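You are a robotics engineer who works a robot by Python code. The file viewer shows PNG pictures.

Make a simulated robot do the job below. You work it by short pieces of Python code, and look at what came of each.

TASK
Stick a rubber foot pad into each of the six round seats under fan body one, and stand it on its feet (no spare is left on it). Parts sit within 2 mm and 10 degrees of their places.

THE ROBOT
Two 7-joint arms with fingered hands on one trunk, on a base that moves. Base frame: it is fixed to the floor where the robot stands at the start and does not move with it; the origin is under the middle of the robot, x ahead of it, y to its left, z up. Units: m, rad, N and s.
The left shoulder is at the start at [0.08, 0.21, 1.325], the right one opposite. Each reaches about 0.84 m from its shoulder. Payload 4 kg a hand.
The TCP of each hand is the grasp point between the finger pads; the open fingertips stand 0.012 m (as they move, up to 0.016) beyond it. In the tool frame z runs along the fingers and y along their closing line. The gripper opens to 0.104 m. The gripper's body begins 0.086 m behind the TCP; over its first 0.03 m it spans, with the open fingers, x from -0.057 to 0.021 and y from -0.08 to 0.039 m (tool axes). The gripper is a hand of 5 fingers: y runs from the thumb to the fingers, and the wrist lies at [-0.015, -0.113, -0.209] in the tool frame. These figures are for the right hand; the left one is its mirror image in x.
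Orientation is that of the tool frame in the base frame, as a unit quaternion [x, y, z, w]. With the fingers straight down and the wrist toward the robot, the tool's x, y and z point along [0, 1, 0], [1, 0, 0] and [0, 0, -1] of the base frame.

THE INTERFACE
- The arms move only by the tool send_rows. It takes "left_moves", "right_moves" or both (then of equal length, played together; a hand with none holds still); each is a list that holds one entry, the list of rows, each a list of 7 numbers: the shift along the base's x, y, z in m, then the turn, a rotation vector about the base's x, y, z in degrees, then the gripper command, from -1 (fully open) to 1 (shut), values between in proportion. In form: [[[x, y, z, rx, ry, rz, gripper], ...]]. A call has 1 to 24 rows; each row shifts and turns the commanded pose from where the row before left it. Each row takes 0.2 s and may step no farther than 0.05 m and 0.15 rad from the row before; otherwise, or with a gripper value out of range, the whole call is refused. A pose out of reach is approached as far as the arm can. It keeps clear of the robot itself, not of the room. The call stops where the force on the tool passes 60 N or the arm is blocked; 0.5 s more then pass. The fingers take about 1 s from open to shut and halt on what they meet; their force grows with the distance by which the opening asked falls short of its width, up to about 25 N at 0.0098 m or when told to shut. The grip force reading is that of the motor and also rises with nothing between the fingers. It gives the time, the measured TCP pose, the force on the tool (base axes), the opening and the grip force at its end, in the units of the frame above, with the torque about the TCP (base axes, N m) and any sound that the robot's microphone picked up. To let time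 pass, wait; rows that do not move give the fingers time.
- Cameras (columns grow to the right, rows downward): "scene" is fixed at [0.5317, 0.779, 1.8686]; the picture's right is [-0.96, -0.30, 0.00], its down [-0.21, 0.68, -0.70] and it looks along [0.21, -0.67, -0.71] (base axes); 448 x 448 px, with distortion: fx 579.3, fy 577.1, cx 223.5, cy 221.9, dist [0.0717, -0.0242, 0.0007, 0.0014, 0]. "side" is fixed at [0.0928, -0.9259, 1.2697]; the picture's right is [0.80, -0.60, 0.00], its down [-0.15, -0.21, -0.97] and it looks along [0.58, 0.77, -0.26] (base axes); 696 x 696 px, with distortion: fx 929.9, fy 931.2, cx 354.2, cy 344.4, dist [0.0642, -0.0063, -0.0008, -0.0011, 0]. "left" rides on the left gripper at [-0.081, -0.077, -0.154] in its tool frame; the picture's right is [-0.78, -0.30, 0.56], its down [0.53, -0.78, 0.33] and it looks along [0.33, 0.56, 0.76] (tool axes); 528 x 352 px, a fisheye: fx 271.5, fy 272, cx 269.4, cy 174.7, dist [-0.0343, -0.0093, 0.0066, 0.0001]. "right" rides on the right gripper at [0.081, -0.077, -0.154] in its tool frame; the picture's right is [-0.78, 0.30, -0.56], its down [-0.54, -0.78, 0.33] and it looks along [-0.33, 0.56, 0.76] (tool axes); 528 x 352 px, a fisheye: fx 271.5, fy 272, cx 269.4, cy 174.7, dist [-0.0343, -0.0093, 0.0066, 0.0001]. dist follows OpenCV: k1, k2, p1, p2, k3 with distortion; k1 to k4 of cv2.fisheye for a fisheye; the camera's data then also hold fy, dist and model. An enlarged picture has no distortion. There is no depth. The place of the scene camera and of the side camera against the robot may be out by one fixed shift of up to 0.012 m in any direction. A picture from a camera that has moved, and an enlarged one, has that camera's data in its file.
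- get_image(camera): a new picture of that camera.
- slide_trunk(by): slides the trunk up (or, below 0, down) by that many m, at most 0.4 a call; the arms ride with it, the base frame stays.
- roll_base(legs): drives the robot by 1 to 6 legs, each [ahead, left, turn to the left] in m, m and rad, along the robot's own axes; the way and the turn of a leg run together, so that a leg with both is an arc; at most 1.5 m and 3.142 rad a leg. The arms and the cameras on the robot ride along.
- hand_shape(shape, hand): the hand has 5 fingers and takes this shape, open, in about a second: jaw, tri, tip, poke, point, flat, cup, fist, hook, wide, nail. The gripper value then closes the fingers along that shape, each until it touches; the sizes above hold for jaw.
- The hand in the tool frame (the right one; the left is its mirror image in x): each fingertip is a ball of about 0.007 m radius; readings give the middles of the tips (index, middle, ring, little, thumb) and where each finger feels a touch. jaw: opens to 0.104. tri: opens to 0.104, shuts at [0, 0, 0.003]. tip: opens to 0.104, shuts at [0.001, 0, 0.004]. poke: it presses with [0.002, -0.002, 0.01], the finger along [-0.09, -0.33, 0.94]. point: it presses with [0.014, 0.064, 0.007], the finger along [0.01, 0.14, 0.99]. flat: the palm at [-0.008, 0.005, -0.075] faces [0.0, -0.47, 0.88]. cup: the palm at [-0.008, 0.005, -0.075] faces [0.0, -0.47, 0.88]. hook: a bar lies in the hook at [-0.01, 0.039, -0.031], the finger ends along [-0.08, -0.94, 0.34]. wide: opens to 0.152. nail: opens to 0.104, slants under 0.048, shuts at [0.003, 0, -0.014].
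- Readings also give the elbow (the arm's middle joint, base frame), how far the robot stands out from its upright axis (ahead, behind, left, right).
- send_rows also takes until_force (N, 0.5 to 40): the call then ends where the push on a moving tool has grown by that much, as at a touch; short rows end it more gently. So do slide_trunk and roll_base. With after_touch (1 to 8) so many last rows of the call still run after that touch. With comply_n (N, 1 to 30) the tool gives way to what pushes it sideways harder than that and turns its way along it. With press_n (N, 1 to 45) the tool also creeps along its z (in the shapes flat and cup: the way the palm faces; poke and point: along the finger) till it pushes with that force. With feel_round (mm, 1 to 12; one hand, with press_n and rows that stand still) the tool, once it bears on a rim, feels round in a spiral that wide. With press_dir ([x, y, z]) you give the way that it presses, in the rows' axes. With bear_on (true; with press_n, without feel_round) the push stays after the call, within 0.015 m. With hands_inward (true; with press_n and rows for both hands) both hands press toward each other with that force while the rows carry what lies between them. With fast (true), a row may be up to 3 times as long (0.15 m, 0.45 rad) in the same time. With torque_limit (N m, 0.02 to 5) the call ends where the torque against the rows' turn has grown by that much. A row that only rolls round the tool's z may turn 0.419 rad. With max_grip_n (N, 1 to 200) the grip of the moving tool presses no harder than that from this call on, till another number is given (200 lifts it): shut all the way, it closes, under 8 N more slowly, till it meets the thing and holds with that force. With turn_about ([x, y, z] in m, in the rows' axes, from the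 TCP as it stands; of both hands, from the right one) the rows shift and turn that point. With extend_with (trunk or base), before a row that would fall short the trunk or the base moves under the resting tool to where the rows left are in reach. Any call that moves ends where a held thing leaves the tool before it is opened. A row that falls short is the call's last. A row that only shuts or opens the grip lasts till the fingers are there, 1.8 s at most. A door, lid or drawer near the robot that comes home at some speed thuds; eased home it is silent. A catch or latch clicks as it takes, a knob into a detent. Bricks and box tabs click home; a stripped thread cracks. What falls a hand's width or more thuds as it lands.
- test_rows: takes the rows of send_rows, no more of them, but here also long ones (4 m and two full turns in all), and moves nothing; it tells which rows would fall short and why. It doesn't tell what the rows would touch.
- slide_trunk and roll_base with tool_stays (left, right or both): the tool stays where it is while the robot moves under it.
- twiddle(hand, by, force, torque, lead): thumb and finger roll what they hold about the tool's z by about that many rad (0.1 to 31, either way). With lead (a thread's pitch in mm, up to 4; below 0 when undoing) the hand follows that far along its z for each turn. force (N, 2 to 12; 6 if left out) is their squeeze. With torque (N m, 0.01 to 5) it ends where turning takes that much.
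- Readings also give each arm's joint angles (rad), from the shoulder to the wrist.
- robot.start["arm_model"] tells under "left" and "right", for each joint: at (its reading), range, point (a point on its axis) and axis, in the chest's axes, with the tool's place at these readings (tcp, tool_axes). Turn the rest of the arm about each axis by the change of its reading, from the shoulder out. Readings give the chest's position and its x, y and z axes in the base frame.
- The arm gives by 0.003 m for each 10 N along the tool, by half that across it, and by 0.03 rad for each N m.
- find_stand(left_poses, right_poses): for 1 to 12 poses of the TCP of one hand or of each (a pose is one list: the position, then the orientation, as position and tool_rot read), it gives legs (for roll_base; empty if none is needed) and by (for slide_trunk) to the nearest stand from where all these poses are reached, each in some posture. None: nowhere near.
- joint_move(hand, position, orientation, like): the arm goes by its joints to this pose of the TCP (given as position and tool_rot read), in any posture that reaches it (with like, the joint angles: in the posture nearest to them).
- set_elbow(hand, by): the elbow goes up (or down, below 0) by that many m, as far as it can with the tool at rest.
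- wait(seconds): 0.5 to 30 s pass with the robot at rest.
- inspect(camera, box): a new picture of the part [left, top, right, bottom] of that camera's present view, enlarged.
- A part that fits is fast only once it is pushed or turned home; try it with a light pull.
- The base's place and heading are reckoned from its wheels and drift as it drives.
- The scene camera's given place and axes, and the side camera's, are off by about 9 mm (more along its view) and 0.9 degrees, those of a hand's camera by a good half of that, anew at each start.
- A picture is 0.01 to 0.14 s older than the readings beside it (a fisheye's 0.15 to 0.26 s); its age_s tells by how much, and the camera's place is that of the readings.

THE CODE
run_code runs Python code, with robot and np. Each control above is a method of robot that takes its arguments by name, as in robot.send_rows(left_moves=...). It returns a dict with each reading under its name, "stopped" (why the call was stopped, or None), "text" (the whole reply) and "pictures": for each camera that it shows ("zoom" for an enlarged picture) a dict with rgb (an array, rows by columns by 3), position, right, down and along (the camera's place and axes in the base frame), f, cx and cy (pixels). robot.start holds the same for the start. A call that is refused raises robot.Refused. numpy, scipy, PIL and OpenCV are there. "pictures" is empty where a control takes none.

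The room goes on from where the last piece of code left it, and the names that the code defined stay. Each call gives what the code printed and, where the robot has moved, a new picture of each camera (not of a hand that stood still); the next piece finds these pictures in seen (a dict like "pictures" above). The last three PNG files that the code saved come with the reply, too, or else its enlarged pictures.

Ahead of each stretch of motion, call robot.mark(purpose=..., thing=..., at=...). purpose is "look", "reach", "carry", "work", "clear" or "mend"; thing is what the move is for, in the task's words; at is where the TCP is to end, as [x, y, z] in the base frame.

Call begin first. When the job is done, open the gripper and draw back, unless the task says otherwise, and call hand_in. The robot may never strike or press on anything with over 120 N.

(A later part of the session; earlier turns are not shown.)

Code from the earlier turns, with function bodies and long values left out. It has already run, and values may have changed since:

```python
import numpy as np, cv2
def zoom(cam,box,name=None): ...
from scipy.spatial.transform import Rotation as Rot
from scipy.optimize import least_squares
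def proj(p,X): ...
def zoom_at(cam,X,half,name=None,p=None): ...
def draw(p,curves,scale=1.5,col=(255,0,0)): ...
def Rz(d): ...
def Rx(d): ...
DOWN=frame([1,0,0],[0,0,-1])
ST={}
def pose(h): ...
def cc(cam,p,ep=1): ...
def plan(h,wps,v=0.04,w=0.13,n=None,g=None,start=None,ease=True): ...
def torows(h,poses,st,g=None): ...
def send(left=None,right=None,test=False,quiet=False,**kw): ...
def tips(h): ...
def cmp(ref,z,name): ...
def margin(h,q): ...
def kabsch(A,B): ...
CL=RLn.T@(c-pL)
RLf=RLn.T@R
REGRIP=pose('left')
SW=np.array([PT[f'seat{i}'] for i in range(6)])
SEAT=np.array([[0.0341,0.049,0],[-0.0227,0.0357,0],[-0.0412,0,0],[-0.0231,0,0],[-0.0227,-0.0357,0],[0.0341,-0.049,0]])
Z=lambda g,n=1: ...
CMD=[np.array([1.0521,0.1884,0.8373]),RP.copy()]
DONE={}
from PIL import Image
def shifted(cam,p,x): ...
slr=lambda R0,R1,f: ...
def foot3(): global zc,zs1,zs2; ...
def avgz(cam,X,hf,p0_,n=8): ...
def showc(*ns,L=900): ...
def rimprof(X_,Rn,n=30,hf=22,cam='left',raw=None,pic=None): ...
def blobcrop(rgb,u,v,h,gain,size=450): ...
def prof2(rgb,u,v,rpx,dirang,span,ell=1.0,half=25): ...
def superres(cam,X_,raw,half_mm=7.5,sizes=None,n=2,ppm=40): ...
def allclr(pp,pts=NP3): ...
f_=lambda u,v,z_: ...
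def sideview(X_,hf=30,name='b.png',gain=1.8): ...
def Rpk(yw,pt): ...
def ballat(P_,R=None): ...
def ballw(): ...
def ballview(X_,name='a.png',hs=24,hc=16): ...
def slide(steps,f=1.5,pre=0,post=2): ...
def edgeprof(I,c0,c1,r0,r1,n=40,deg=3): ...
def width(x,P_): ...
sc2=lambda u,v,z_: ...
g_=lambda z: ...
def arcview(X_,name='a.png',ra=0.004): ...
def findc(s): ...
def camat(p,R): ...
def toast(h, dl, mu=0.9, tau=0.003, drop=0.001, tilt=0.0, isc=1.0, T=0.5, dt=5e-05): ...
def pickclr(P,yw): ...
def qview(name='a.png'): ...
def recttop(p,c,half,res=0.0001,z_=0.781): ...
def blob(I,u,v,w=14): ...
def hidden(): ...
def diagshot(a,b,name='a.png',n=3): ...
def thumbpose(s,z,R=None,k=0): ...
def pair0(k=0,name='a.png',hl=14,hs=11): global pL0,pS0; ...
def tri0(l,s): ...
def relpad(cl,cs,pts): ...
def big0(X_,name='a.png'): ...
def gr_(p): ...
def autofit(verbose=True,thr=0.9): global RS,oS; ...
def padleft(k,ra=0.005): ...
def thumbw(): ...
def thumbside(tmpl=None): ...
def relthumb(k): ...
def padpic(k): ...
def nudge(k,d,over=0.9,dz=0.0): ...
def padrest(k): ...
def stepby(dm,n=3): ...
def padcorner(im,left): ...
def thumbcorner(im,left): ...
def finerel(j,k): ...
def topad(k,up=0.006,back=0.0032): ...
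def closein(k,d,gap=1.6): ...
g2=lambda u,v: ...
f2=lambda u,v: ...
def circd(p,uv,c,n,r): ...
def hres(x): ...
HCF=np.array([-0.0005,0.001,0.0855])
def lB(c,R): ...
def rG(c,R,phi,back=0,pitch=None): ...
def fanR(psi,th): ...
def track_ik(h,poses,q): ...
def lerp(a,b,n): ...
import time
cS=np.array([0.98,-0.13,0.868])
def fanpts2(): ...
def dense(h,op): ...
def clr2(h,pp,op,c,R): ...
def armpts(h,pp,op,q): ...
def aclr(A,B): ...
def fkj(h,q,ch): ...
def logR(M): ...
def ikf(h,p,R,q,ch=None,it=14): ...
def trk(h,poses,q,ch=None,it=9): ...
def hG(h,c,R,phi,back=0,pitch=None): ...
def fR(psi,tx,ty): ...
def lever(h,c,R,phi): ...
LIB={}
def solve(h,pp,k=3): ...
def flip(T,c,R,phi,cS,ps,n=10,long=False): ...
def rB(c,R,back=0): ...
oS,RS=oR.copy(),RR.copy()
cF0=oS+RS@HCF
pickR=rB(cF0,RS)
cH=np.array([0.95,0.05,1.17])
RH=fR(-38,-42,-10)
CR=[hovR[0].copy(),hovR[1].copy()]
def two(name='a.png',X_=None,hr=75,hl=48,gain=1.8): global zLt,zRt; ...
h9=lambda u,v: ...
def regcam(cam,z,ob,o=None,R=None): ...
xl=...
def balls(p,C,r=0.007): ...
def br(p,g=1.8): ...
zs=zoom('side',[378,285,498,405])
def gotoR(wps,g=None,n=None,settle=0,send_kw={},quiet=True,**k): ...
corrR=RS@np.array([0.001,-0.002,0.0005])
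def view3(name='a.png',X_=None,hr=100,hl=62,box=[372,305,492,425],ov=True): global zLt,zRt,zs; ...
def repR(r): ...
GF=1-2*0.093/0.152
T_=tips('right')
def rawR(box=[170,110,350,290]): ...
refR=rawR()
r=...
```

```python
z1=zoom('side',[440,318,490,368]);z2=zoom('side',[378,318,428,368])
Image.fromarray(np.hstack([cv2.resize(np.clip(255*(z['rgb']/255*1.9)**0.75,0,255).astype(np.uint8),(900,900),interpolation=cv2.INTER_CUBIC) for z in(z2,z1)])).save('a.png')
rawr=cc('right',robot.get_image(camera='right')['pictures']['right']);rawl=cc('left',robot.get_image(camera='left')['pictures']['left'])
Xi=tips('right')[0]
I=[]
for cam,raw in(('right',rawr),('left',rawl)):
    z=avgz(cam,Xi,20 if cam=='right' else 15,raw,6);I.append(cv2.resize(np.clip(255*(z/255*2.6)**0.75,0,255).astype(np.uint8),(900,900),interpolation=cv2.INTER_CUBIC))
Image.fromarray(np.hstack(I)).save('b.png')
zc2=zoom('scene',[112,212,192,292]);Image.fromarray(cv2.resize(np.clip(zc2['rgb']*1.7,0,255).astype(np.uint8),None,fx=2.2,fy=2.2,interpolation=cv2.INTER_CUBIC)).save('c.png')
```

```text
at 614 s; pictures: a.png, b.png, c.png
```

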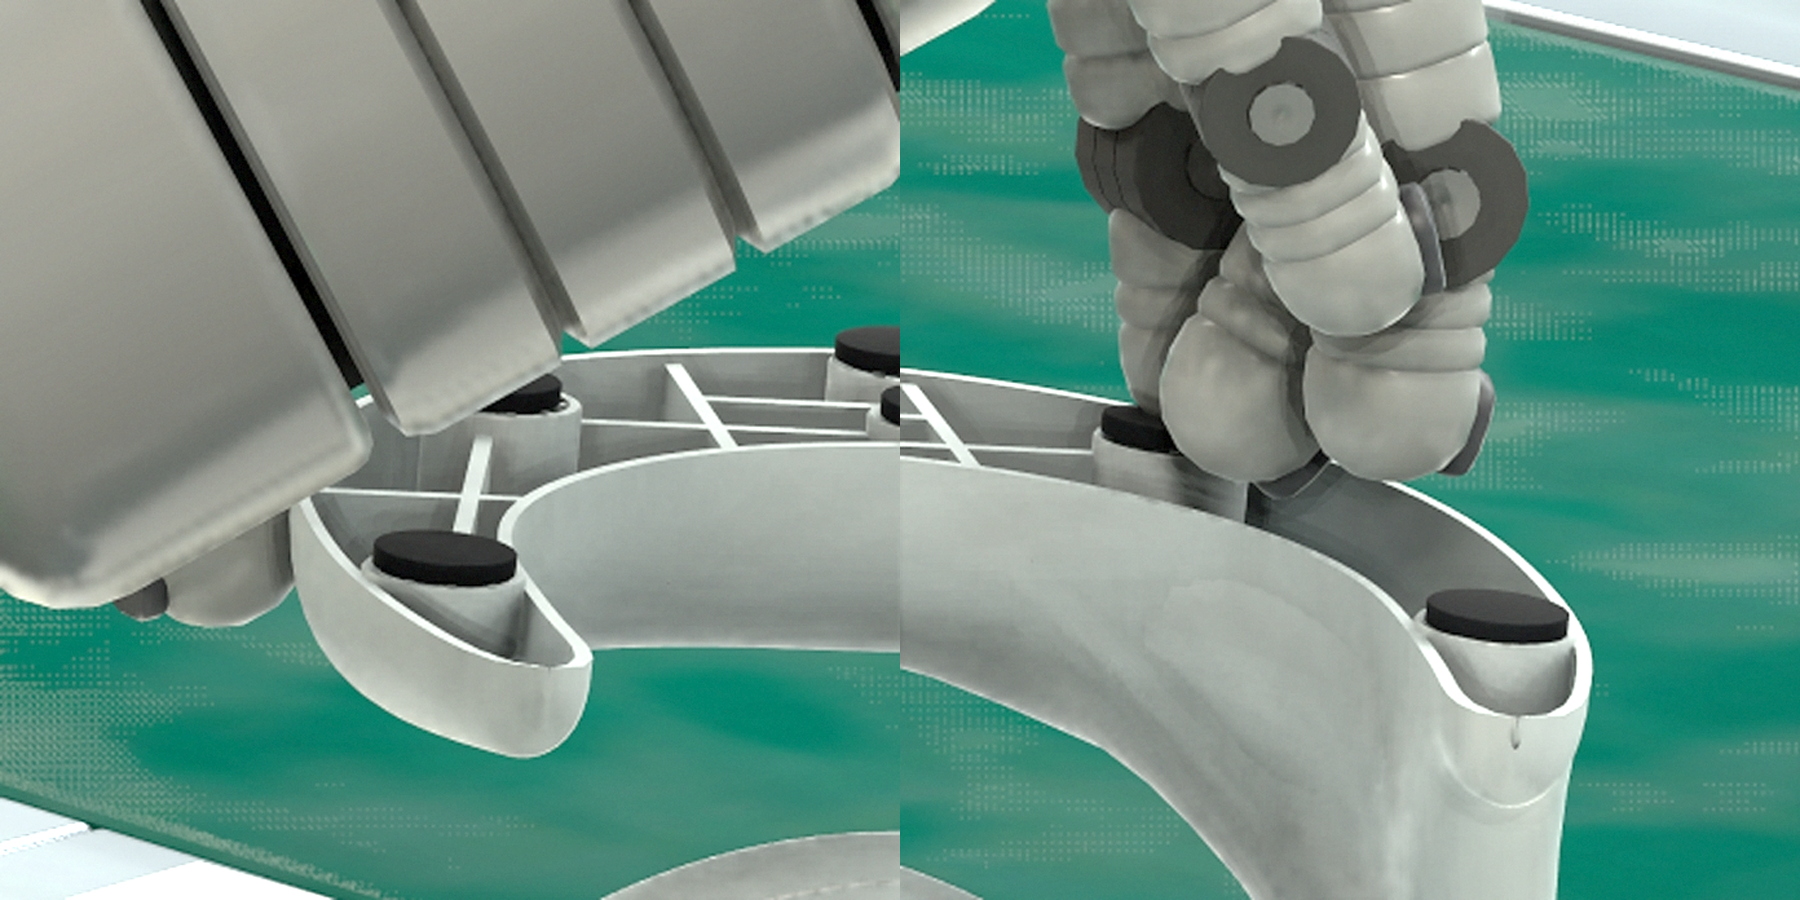

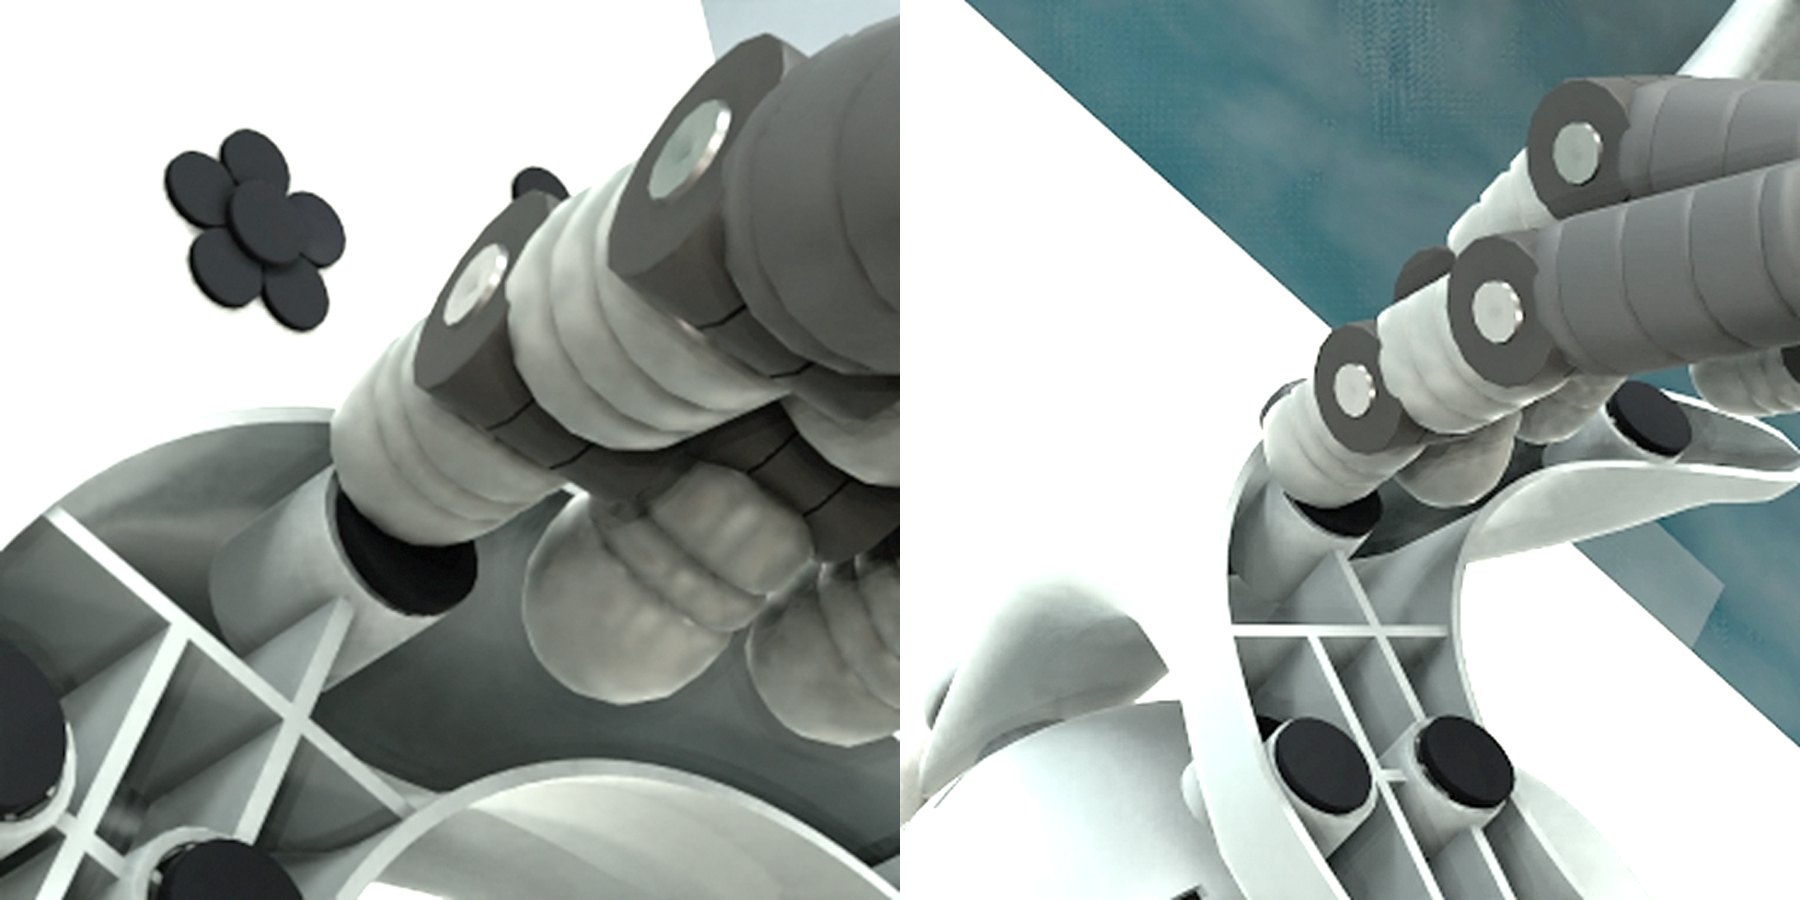

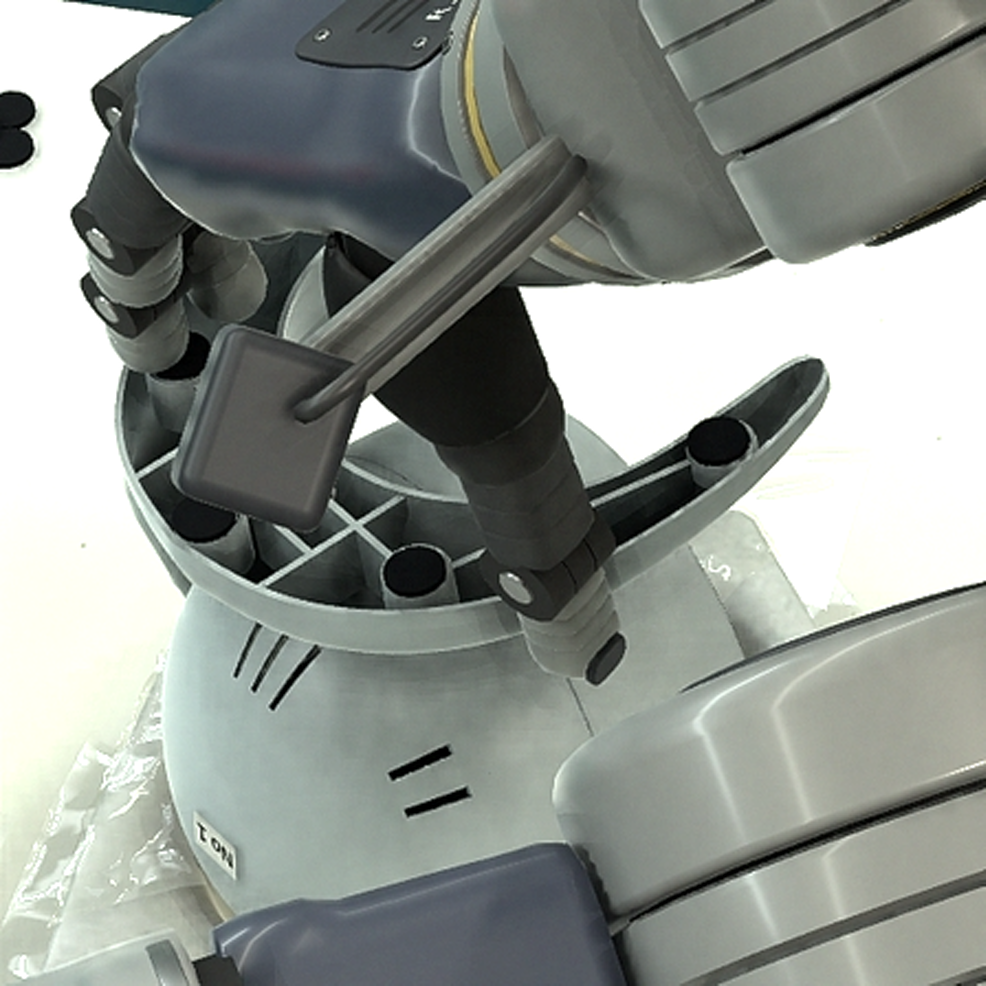

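```python
def padtop(k): return SEAT[k]+DONE[k]+[0,0,-0.0005]
def fitfoot(obs,o0=None,R0=None,quiet=False):
    o0=oS if o0 is None else o0;R0=RS if R0 is None else R0
    def mk(x): return o0+x[:3],Rot.from_rotvec(x[3:]).as_matrix()@R0
    def f(x):
        o,R=mk(x);return np.concatenate([(proj(p,o+R@(padtop(P_) if np.isscalar(P_) else np.array(P_)))[0]-uv)/sg for p,P_,uv,sg in obs])
    s=least_squares(f,np.zeros(6),x_scale=[.001]*3+[.01]*3,loss='soft_l1');o,R=mk(s.x)
    if not quiet: print('res',np.round(s.fun,1),'\nturn (foot axes)',np.round(np.degrees(R0.T@s.x[3:]),1),'head',np.round(o+R@HCF,4),'tilt',round(np.degrees(np.arccos(abs(R[2,2]))),1))
    return o,R
pr=cc('right',zRt);pl=shifted('left',cc('left',zLt),xl);sc=lambda u,v,s:(np.array([u,v])+.5)/s-.5
obs=[(pr,k,h9(u,v)+[1,2.2],2) for k,u,v in[(2,377,230),(3,452,291),(1,383,443),(0,594,676)]]+[(pl,k,h9(u,v),1) for k,u,v in[(2,266,320),(3,333,317),(1,404,466),(5,423,157)]]
obs+=[(cc('side',z2),0,sc(445,548,900/696),2),(cc('side',z1),5,sc(597,606,900/696),2)]+[(cc('scene',zc2),k,sc(u,v,2.2),0.7) for k,u,v in[(0,719,440),(1,415,570),(2,203,519)]]
oN,RN=fitfoot(obs);print('rest head',np.round(cF0,4))
p,R=pose('right');print('tips',np.round((tips('right')-oN)@RN*1e3,1).tolist())
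for t in ST['right_touch']:
    if t: print('touch',np.round(RN.T@(p+R@np.array(t)-oN)*1e3,1))
print('F in foot',RN.T@np.array(ST['right_mean force']),'cmd-actual',np.round(RN.T@(CR[0]-p)*1e3,1),np.round(np.degrees(R.T@Rot.from_matrix(CR[1]@R.T).as_rotvec()),1));print(np.round(RN.T@R,2))
```

```text
res [-0.8 -1.  -0.9 -1.8 -1.9 -1.9 -1.5 -1.6  1.3  3.1  1.7  3.2  0.8  3.7
  4.8  1.7  0.3  0.1  1.1  0.1 -2.7 -0.7 -1.2  0.5  1.  -1.6] 
turn (foot axes) [-6.9 -3.9  3.3] head [0.9252 0.018  0.8401] tilt 4.0
rest head [0.9239 0.0218 0.8347]
tips [[-24.5, -37.1, -7.8], [-7.9, -35.5, -8.7], [6.9, -44.7, -12.9], [24.3, -35.5, -26.1], [-6.9, 64.2, 7.2]]
touch [-25.2 -35.8  -3.1]
touch [-12.  -37.3  -0.6]
touch [-4.1 56.6 -1.3]
F in foot [-0.0336  2.7016 -8.1024] cmd-actual [ 2.2 -0.8  7.3] [ 1.5 -0.4 -0. ]
[[-0.99 -0.13  0.  ]
 [ 0.13 -0.98 -0.14]
 [ 0.02 -0.14  0.99]]
at 614 s; pictures: none, as the robot has not moved
```

```python
pA,RA=pose('right');relp=RN.T@(pA-oN);relR=RN.T@RA
def back(t,up):
    o=oN+(oS-oN)*t;R=slr(RN,RS,t);return o+R@(relp+[0,0,-up]),R@relR
tg=back(0.12,-0.001)
robot.mark(purpose='mend',thing='fan body one',at=[float(a) for a in back(1,0.006)[0]])
r=gotoR([(tg[0],slr(CR[1],tg[1],0.8))],n=4,settle=3);repR(r);print(np.round(RN.T@(pose('right')[0]-pA)*1e3,1))
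def sidepair(name='a.png'):
    global z1,z2
    z1=zoom('side',[440,318,490,368]);z2=zoom('side',[378,318,428,368])
    Image.fromarray(np.hstack([cv2.resize(np.clip(255*(z['rgb']/255*1.9)**0.75,0,255).astype(np.uint8),(900,900),interpolation=cv2.INTER_CUBIC) for z in(z2,z1)])).save(name)
sidepair()
```

```text
stopped in row 6 (right hand): the held thing left the tool; the commanded pose is now the measured one F [-1.6  1.9  1.1] T tool [-0.01 -0.01  0.02] open 0.0948 grip 0.0
 touch (tool) [None, None, None, None, [-0.0023, -0.0496, 0.0049]]
 tips [[6.2, 53.2, 3.8], [-10.8, 53.6, 3.6], [-26.5, 53.9, 0.1], [-42.4, 51.8, -16.7], [-0.3, -55.8, 3.6]]
[-2.6  3.2  1.1]
at 616 s; pictures: scene, right, side, a.png
```

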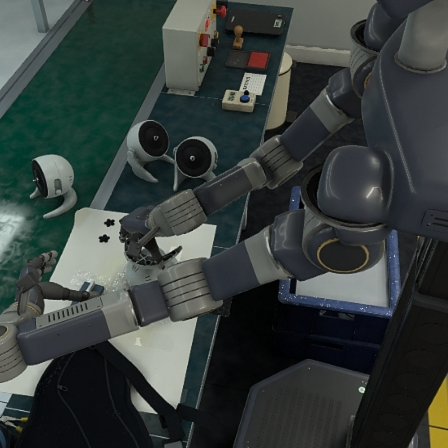

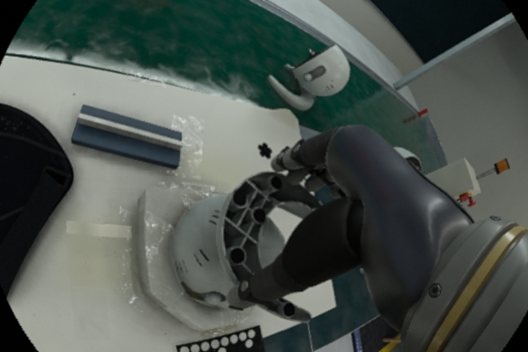

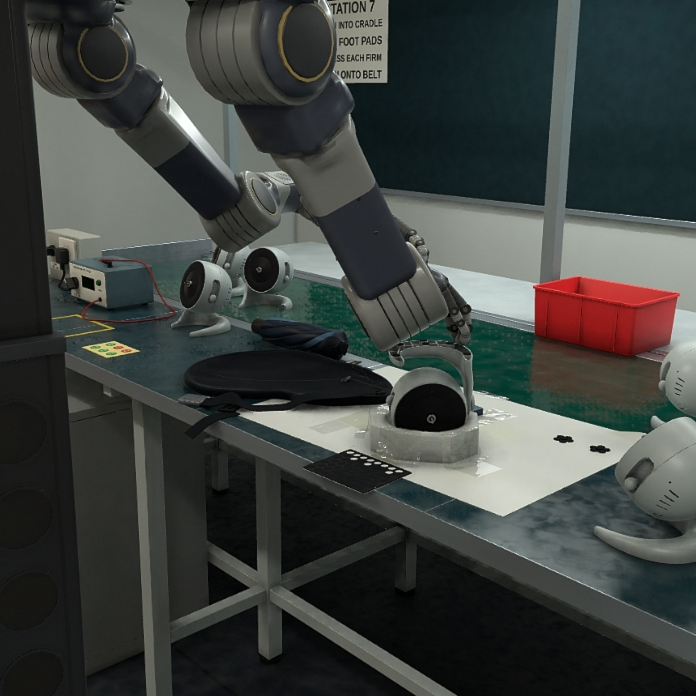

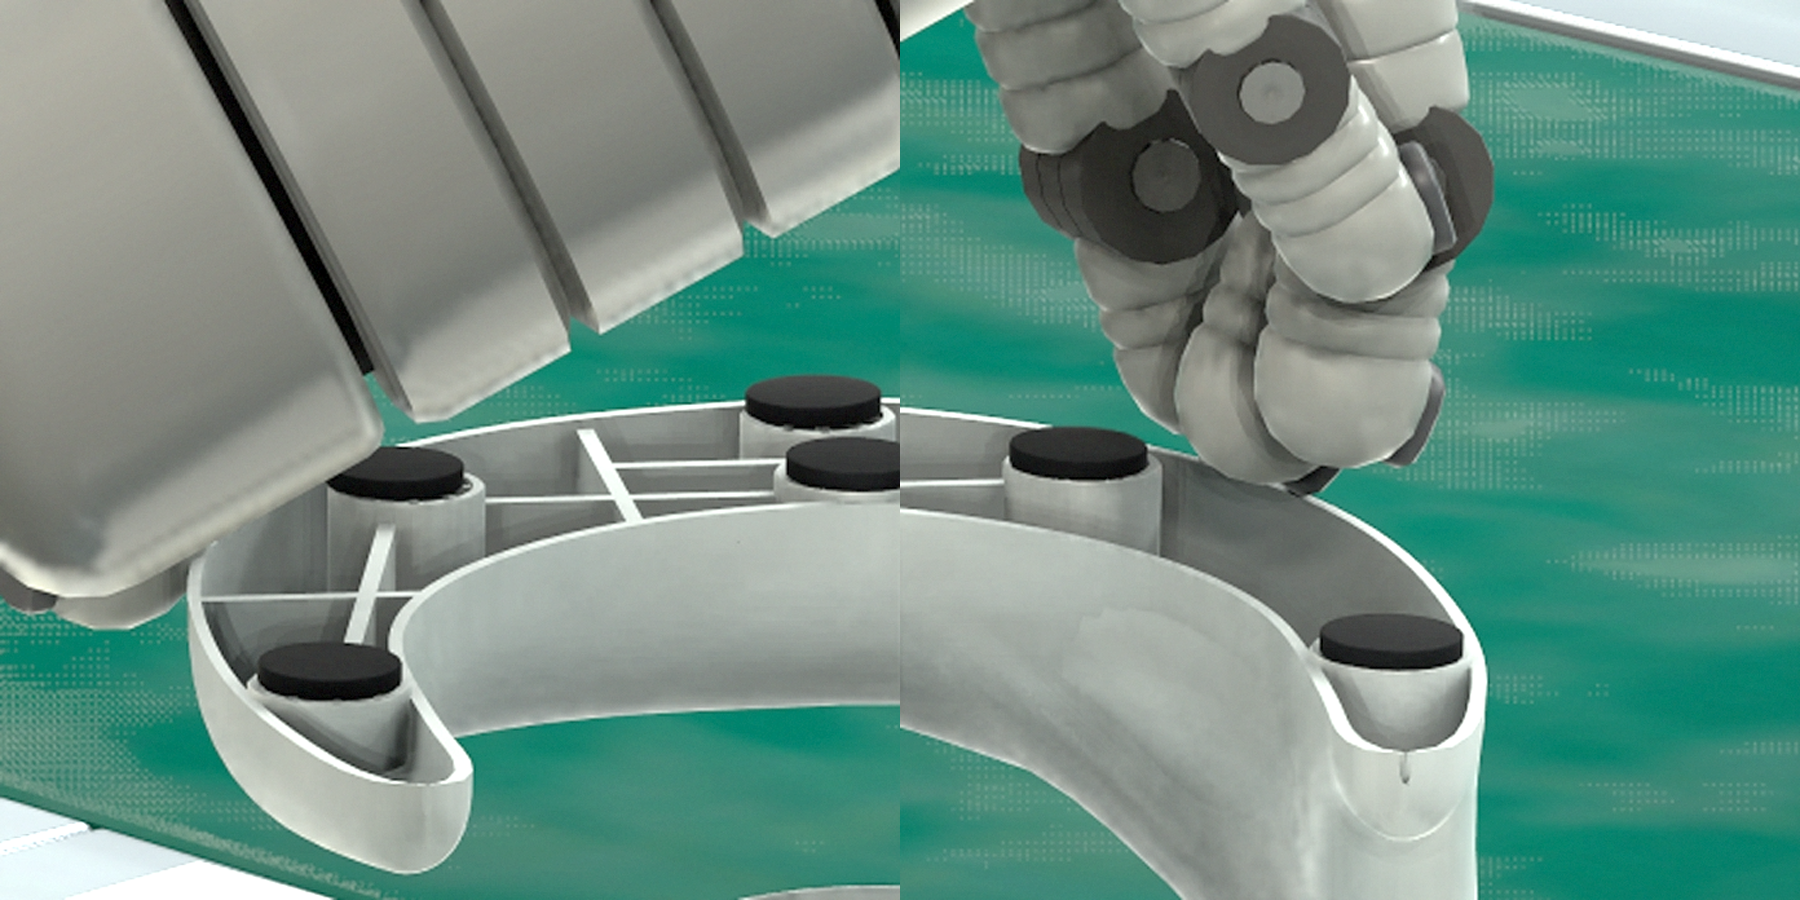

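```python
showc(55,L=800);print(np.round(SW,4))
o_old,R_old=kabsch(SEAT,SW)
for nm,(t,G) in(('REGRIP',(R_old.T@(REGRIP[0]-o_old),R_old.T@REGRIP[1])),('CL',(HCF-RLf.T@CL,RLf.T))):
    print(nm,np.round(t*1e3,1),'\n',np.round(G.T,3))
print(np.round(np.degrees(np.arccos(-R_old[2,2])),1),o_old+R_old@HCF)
```

```text
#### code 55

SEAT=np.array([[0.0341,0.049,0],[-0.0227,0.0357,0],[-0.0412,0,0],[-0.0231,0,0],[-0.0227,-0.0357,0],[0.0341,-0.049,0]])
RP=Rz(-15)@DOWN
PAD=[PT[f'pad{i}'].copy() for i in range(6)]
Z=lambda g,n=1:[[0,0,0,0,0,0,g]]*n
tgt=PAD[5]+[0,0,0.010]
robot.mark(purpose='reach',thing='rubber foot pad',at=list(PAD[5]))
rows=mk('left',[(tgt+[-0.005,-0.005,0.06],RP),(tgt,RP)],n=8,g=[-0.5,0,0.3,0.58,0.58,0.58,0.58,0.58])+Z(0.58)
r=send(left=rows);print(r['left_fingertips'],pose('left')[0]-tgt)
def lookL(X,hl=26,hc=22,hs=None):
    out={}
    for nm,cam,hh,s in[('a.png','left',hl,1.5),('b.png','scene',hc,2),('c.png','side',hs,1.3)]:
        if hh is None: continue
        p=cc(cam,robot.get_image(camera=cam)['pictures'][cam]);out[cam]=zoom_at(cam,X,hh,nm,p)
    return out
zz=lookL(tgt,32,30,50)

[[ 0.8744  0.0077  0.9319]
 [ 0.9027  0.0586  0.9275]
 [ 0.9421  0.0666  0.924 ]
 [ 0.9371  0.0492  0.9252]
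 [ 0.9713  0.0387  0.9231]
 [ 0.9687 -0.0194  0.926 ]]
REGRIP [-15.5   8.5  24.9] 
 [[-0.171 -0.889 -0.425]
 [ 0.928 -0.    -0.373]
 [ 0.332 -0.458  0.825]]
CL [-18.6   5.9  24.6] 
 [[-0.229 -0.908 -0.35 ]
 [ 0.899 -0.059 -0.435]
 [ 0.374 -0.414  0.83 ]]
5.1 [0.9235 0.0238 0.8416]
at 616 s; pictures: none, as the robot has not moved
```

```python
G0=slr(RLf.T,R_old.T@REGRIP[1],0.5);GH=Rz(-12)@G0;TH_=Rz(-12)@np.array([-0.017,0.0072,0.0235])
def lH(c,R,back=0): Rt=R@GH;return np.array(c)+R@(TH_-HCF)-Rt[:,2]*back,Rt
chest=np.array(ST['chest position']);qL0=np.array(ST['left_joint angles']);qR0=np.array(ST['right_joint angles'])
hook=lH(cF0,RS);print(np.round(hook[0],4),np.round(hook[1],2))
for b in(0,0.015,0.03,0.05,0.07): print(b,clr2('left',lH(cF0,RS,b),0.06,cF0,RS))
w,m,el,Q=trk('left',lerp(pose('left'),lH(cF0,RS,0.07),8)+[hook],qL0);qHk=Q[-1];print(round(w,4),round(m,2),np.round(qHk,2),np.round(fkj('left',qHk,chest)[2][[3,5]],2))
# library for the raised trunk
for h in LIB: LIB[h][:,7:10]+=6*np.array([0,0,0.08])
t0=time.time();CAND2=[]
for c in[(x,y,z) for x in(0.88,0.97) for y in(-0.12,0.0) for z in(1.08,1.18)]:
  for o in[(ps,tx,ty) for ps in(-75,-50,-25,0,25) for tx in(5,20,35) for ty in(-20,0)]:
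    R=fR(*o);w,m,el,Q=trk('left',lerp(hook,lH(c,R),4),qHk,it=7)
    if w>0.002 or margin('left',Q[-1])<0.2: continue
    for phi in(0,20,40):
        pp=hG('right',c,R,phi)
        if (pp[0]+pp[1]@[0,-0.113,-0.209])[2]<0.89: continue
        s=[x for x in solve('right',pp,4) if x[1][5]<0]
        if not s or s[0][0]<0.2: continue
        for ps in(12,40):
            fp,an=flip('right',c,R,phi,cS,ps,8);w2,m2,el2,Q2=trk('right',[hG('right',*f,phi) for f in fp],s[0][1],it=6)
            if w2<0.003: CAND2.append((min(s[0][0],margin('left',Q[-1]),m2),c,o,phi,ps,round(an),[round(lever('right',*f,phi)*1e3) for f in[(np.array(c),R)]+fp[1::2]],s[0][1],Q[-1]))
CAND2.sort(key=lambda t:-t[0]);print(len(CAND2),time.time()-t0)
for x in CAND2[:28]: print(round(x[0],2),x[1:7],np.round(x[7],1),np.round(x[8],1))
```

```text
[0.9224 0.0465 0.8941] [[ 0.92 -0.23  0.32]
 [-0.01 -0.83 -0.56]
 [ 0.39  0.51 -0.77]]
0 {'head': 5, 'rim': 13, 'shaft': 69, 'knob': 60, 'neck': 28, 'foot': 5, 'pad': 15}
0.015 {'head': 18, 'rim': 26, 'shaft': 82, 'knob': 66, 'neck': 40, 'foot': 9, 'pad': 18}
0.03 {'head': 32, 'rim': 40, 'shaft': 96, 'knob': 74, 'neck': 54, 'foot': 12, 'pad': 21}
0.05 {'head': 51, 'rim': 59, 'shaft': 115, 'knob': 87, 'neck': 72, 'foot': 19, 'pad': 25}
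0.07 {'head': 70, 'rim': 78, 'shaft': 135, 'knob': 102, 'neck': 91, 'foot': 33, 'pad': 36}
0.0 0.08 [ 0.36  0.34 -0.37  1.13  1.39 -1.44 -2.08] [[0.6  0.25 1.02]
 [0.9  0.26 1.  ]]
90 23.962854862213135
0.39 ((0.97, -0.12, 1.18), (-50, 35, 0), 40, 40, 155, [34, 34, 20, 2, 21]) [-0.1 -0.2  0.1  2.   0.3 -0.1  1.5] [-0.1  1.2 -0.5  1.5  0.5 -1.6  0.5]
0.39 ((0.97, -0.12, 1.08), (-50, 35, 0), 40, 12, 150, [34, 35, 21, 0, 21]) [ 0.6 -0.3 -0.5  1.7  2.3 -0.4 -0.7] [-0.2  0.9 -0.5  1.6  0.3 -1.4  0.4]
0.39 ((0.97, -0.12, 1.08), (-50, 35, 0), 40, 40, 155, [34, 34, 20, 2, 21]) [ 0.6 -0.3 -0.5  1.7  2.3 -0.4 -0.7] [-0.2  0.9 -0.5  1.6  0.3 -1.4  0.4]
0.39 ((0.97, -0.12, 1.18), (-50, 35, 0), 40, 12, 150, [34, 35, 21, 0, 21]) [-0.1 -0.2  0.1  2.   0.3 -0.1  1.5] [-0.1  1.2 -0.5  1.5  0.5 -1.6  0.5]
0.37 ((0.88, -0.12, 1.08), (-50, 35, 0), 40, 40, 155, [34, 34, 20, 2, 21]) [ 0.4 -0.6 -0.2  1.9  2.5 -0.5 -0.8] [-0.2  0.7 -0.6  1.9  0.2 -1.6  0.5]
0.35 ((0.97, -0.12, 1.08), (-25, 35, 0), 20, 12, 147, [32, 37, 27, 7, 16]) [-1.1  0.   1.3  1.3  2.5 -1.  -0.4] [-0.3  0.9 -0.5  1.6 -0.1 -1.7  0.9]
0.35 ((0.97, -0.12, 1.08), (-25, 35, 0), 20, 40, 151, [32, 36, 26, 6, 16]) [-1.1  0.   1.3  1.3  2.5 -1.  -0.4] [-0.3  0.9 -0.5  1.6 -0.1 -1.7  0.9]
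0.35 ((0.97, -0.12, 1.08), (-25, 35, 0), 40, 12, 147, [34, 35, 22, 0, 21]) [-0.8 -0.1  1.1  1.6  1.9 -0.8 -0. ] [-0.3  0.9 -0.5  1.6 -0.1 -1.7  0.9]
0.35 ((0.97, -0.12, 1.08), (-25, 35, 0), 40, 40, 151, [34, 35, 21, 0, 21]) [-0.8 -0.1  1.1  1.6  1.9 -0.8 -0. ] [-0.3  0.9 -0.5  1.6 -0.1 -1.7  0.9]
0.35 ((0.97, -0.12, 1.08), (-50, 5, -20), 20, 40, 169, [17, 5, 23, 27, 16]) [-0.9  0.2  0.5  1.  -2.4 -1.3 -1.4] [-0.4  1.1 -0.8  1.3  0.1 -1.7  0.3]
0.35 ((0.97, -0.12, 1.08), (-50, 5, -20), 40, 12, 174, [21, 4, 26, 33, 21]) [-1.2 -0.1  0.6  1.4 -2.2 -0.9 -1.6] [-0.4  1.1 -0.8  1.3  0.1 -1.7  0.3]
0.35 ((0.97, -0.12, 1.08), (-50, 5, -20), 40, 40, 169, [21, 2, 22, 30, 21]) [-1.2 -0.1  0.6  1.4 -2.2 -0.9 -1.6] [-0.4  1.1 -0.8  1.3  0.1 -1.7  0.3]
0.34 ((0.97, -0.12, 1.08), (-75, 20, -20), 40, 40, 174, [28, 8, 14, 26, 21]) [-0.5  0.1 -0.2  1.4 -1.8 -1.3 -2.4] [-0.2  1.2 -0.7  1.2  0.7 -1.5 -0.2]
0.33 ((0.97, -0.12, 1.08), (-25, 35, 0), 0, 12, 147, [28, 36, 30, 13, 9]) [-0.9  0.3  1.2  0.9  2.5 -1.3 -0.5] [-0.3  0.9 -0.5  1.6 -0.1 -1.7  0.9]
0.33 ((0.97, -0.12, 1.08), (-25, 35, 0), 0, 40, 151, [28, 35, 28, 11, 9]) [-0.9  0.3  1.2  0.9  2.5 -1.3 -0.5] [-0.3  0.9 -0.5  1.6 -0.1 -1.7  0.9]
0.32 ((0.97, 0.0, 1.08), (-25, 35, 0), 40, 12, 147, [34, 35, 22, 0, 21]) [-0.3 -0.1  0.2  1.6  2.1 -0.4 -0.3] [-0.1  0.7 -0.4  1.9 -0.  -1.7  0.6]
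0.32 ((0.97, 0.0, 1.08), (-25, 35, 0), 40, 40, 151, [34, 35, 21, 0, 21]) [-0.3 -0.1  0.2  1.6  2.1 -0.4 -0.3] [-0.1  0.7 -0.4  1.9 -0.  -1.7  0.6]
0.31 ((0.97, -0.12, 1.08), (-25, 35, -20), 40, 12, 154, [32, 35, 23, 1, 21]) [-0.5 -0.2  0.5  1.8  1.6 -0.3  0.6] [-0.3  1.1 -0.6  1.3  0.3 -1.7  0.7]
0.31 ((0.97, -0.12, 1.08), (-25, 35, -20), 40, 40, 161, [32, 35, 23, 0, 21]) [-0.5 -0.2  0.5  1.8  1.6 -0.3  0.6] [-0.3  1.1 -0.6  1.3  0.3 -1.7  0.7]
0.31 ((0.97, -0.12, 1.08), (-75, 5, -20), 40, 40, 166, [21, 1, 18, 27, 21]) [-0.5  0.2 -0.2  1.2 -2.  -1.4 -2. ] [-0.2  1.1 -0.7  1.5  0.4 -1.5 -0.1]
0.28 ((0.97, -0.12, 1.08), (-25, 20, 0), 20, 12, 161, [26, 37, 30, 9, 16]) [-0.9  0.2  1.2  1.   2.5 -1.2 -0.5] [-0.5  0.9 -0.6  1.5 -0.3 -1.7  0.8]
0.28 ((0.97, -0.12, 1.08), (-25, 20, 0), 20, 40, 163, [26, 35, 28, 7, 16]) [-0.9  0.2  1.2  1.   2.5 -1.2 -0.5] [-0.5  0.9 -0.6  1.5 -0.3 -1.7  0.8]
0.28 ((0.97, -0.12, 1.08), (-25, 20, 0), 40, 12, 161, [30, 36, 25, 3, 21]) [ 0.1 -0.   0.1  1.3  2.3 -0.9 -0.3] [-0.5  0.9 -0.6  1.5 -0.3 -1.7  0.8]
0.28 ((0.97, -0.12, 1.08), (-25, 20, 0), 40, 40, 163, [30, 35, 24, 2, 21]) [ 0.1 -0.   0.1  1.3  2.3 -0.9 -0.3] [-0.5  0.9 -0.6  1.5 -0.3 -1.7  0.8]
0.26 ((0.97, -0.12, 1.18), (-75, 20, -20), 40, 40, 174, [28, 8, 14, 26, 21]) [-0.7  0.1 -0.   1.7 -1.7 -1.2 -2.7] [-0.2  1.5 -0.7  1.1  0.9 -1.6 -0.1]
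0.26 ((0.97, 0.0, 1.08), (-50, 5, -20), 40, 12, 174, [21, 4, 26, 33, 21]) [-0.9  0.1  0.1  1.2 -2.1 -1.1 -1.8] [-0.2  0.9 -0.6  1.7  0.1 -1.7 -0. ]
0.26 ((0.97, 0.0, 1.08), (-50, 5, -20), 40, 40, 169, [21, 2, 22, 30, 21]) [-0.9  0.1  0.1  1.2 -2.1 -1.1 -1.8] [-0.2  0.9 -0.6  1.7  0.1 -1.7 -0. ]
0.26 ((0.97, -0.12, 1.08), (-50, 5, -20), 20, 12, 174, [17, 8, 28, 31, 16]) [-0.9  0.2  0.5  1.  -2.4 -1.3 -1.4] [-0.4  1.1 -0.8  1.3  0.1 -1.7  0.3]
at 616 s; pictures: none, as the robot has not moved
```

```python
pR_,RR_=pose('right');pL_,RL_=CMD[0],CMD[1];CR=[pR_.copy(),RR_.copy()]
WR=(np.array([0.955,-0.185,1.04]),Rz(12)@Rx(58)@DOWN)
posR,stR=plan('right',[(pR_+[-0.002,0,0.035],RR_),(np.array([0.935,-0.06,1.02]),slr(RR_,WR[1],0.4)),WR],w=0.135,v=0.035)
posR=[stR]*2+posR;gR=[-0.3,-0.42,-0.55,-0.6]+[-0.6]*4+list(np.linspace(-0.6,-0.5,len(posR)-8))
preH=lH(cF0,RS,0.042)
posL,stL=plan('left',[(np.array([0.93,0.17,1.01]),slr(RL_,preH[1],0.65)),(lH(cF0,RS,0.085)[0]+[0,0,0.005],slr(RL_,preH[1],0.95)),preH],w=0.13,v=0.03,start=(pL_,RL_))
gH=1-2*0.06/0.152;gL=[-0.55]*6+list(np.linspace(-0.55,gH,len(posL)-2))+[gH]*2;posL=[stL]*6+posL
N=max(len(posL),len(posR));gR+=[gR[-1]]*(N-len(posR));posR+=[posR[-1]]*(N-len(posR));gL+=[gH]*(N-len(posL));posL+=[posL[-1]]*(N-len(posL))
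a=trk('right',posR,qR0);b=trk('left',posL,qL0);print(N,np.round(a[:3],2),np.round(b[:3],2),np.round(a[3][-1],2),np.round(fkj('right',a[3][-1],chest)[2][[3,5]],2))
op=lambda g:0.152*(1-g)/2
print('arms',[float(round(aclr(armpts('left',pl,op(g),ql),armpts('right',pr,0.12,qr)),2)) for pl,pr,ql,qr,g in zip(posL,posR,b[3],a[3],gL)])
print([min(clr2('right',p,op(g),cF0,RS).values()) for p,g in zip(posR,gR)],[min(clr2('left',p,op(g),cF0,RS).values()) for p,g in zip(posL,gL)])
cl=WR[0]+WR[1]@[0.081,-0.077,-0.154];v=WR[1].T@(oS-cl);v/=np.linalg.norm(v);print('view',np.round([v@[-0.78,0.30,-0.56],v@[-0.54,-0.78,0.33],v@[-0.33,0.56,0.76]],2),np.round(RS.T@(cl-oS),3))
rr=torows('right',posR,stR,gR)+Z(gR[-1],1);rl=torows('left',posL,stL,gL)+Z(gH,1)
print(robot.test_rows(left_moves=[rl],right_moves=[rr])['text'])
Image.fromarray(np.zeros((8,8),np.uint8)).save('a.png')
```

```text
22 [0.   0.21 0.18] [0.   0.08 0.24] [ 0.99  0.61 -0.81  1.36  1.5  -1.37 -0.01] [[ 0.6  -0.35  1.06]
 [ 0.88 -0.39  1.14]]
arms [0.05, 0.07, 0.08, 0.11, 0.16, 0.19, 0.21, 0.22, 0.24, 0.25, 0.27, 0.28, 0.29, 0.3, 0.29, 0.29, 0.28, 0.26, 0.25, 0.24, 0.23, 0.22]
[2, 4, 22, 46, 59, 74, 92, 107, 118, 130, 145, 158, 170, 175, 175, 175, 175, 175, 175, 175, 175, 175] [162, 162, 162, 162, 162, 162, 161, 159, 156, 152, 147, 142, 137, 131, 126, 120, 107, 88, 67, 43, 20, 15]
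view [-0.35  0.23  0.91] [ 0.319 -0.142 -0.23 ]
every row is in reach
left fingertips at the last pose, as now bent (base frame): [[0.888, 0.017, 0.958], [0.904, 0.015, 0.965], [0.917, 0.017, 0.975], [0.927, 0.03, 0.995], [0.923, 0.126, 0.894]]
right fingertips at the last pose, as now bent (base frame): [[1.007, -0.168, 1.043], [1.008, -0.177, 1.029], [1.011, -0.188, 1.017], [1.012, -0.21, 1.013], [0.9, -0.195, 1.039]]
at 616 s; pictures: scene, side, a.png
```

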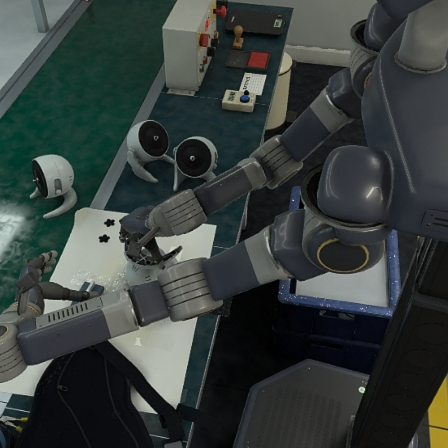

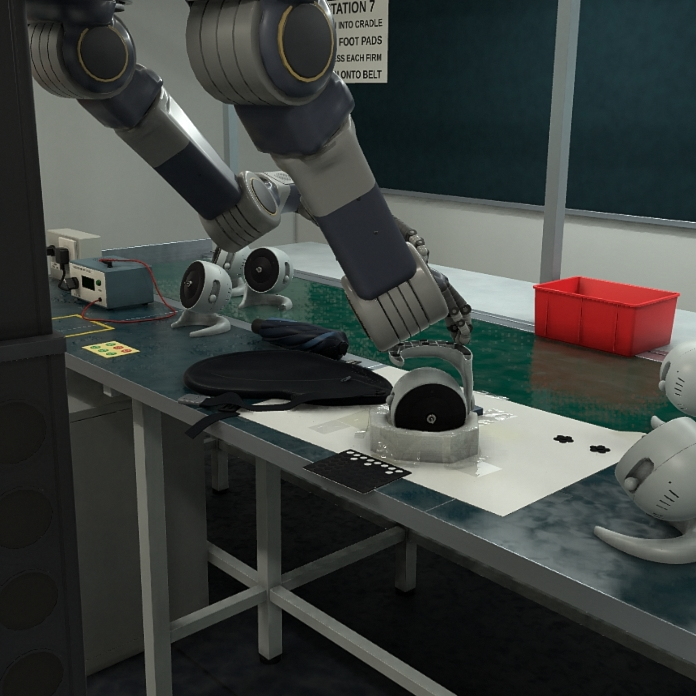

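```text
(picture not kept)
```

```python
preH=lH(cF0,RS,0.055)
posL,stL=plan('left',[(np.array([0.935,0.175,1.01]),slr(RL_,preH[1],0.65)),(lH(cF0,RS,0.09)[0]+[0,0,0.005],slr(RL_,preH[1],0.95)),preH],w=0.13,v=0.03,start=(pL_,RL_))
gL=[-0.55]*6+list(np.linspace(-0.55,gH,len(posL)-2))+[gH]*2;posL=[stL]*6+posL
N=max(len(posL),len(posR));gR+=[gR[-1]]*(N-len(posR));posR+=[posR[-1]]*(N-len(posR));gL+=[gH]*(N-len(posL));posL+=[posL[-1]]*(N-len(posL))
rr=torows('right',posR,stR,gR)+Z(gR[-1],1);rl=torows('left',posL,stL,gL)+Z(gH,1)
robot.mark(purpose='mend',thing='fan body one',at=[float(a) for a in hook[0]])
r=send(left=rl,right=rr)
if not r['stopped']: CMD[0],CMD[1]=preH;CR=[WR[0].copy(),WR[1].copy()]
print(np.round((pose('left')[0]-preH[0])*1e3,1),r['left_fingertips']);foot3()
zRt=zoom_at('right',oS,62,None,cc('right',robot.get_image(camera='right')['pictures']['right']));zLt=zoom_at('left',oS,95,None,cc('left',robot.get_image(camera='left')['pictures']['left']))
Image.fromarray(np.hstack([cv2.resize(np.clip(z['rgb']*1.8,0,255).astype(np.uint8),(900,900),interpolation=cv2.INTER_CUBIC) for z in(zRt,zLt)])).save('c.png')
```

```text
t 621.6 stopped None
  left [0.9042, 0.0774, 0.9377] F [-0.1, -0.1, -0.7] T [-0.03, -0.04, -0.02] open 0.0609 grip 0.0 q [-0.045, 0.286, 0.33, 1.34, 1.176, -1.724, -1.995]
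  right [0.9556, -0.1863, 1.0424] F [0.4, -0.3, -0.2] T [0.05, 0.03, 0.0] open 0.1128 grip 0.0 q [0.735, 0.522, -0.387, 1.374, 1.304, -1.539, -0.028]
[-0.7  0.2  1.4] [[-0.0066, 0.0375, 0.0038], [0.0106, 0.0372, 0.004], [0.0271, 0.0373, 0.0004], [0.0433, 0.0394, -0.012], [0.0, -0.0375, 0.0035]]
at 622 s; pictures: scene, right, left, side, a.png, b.png, c.png
```

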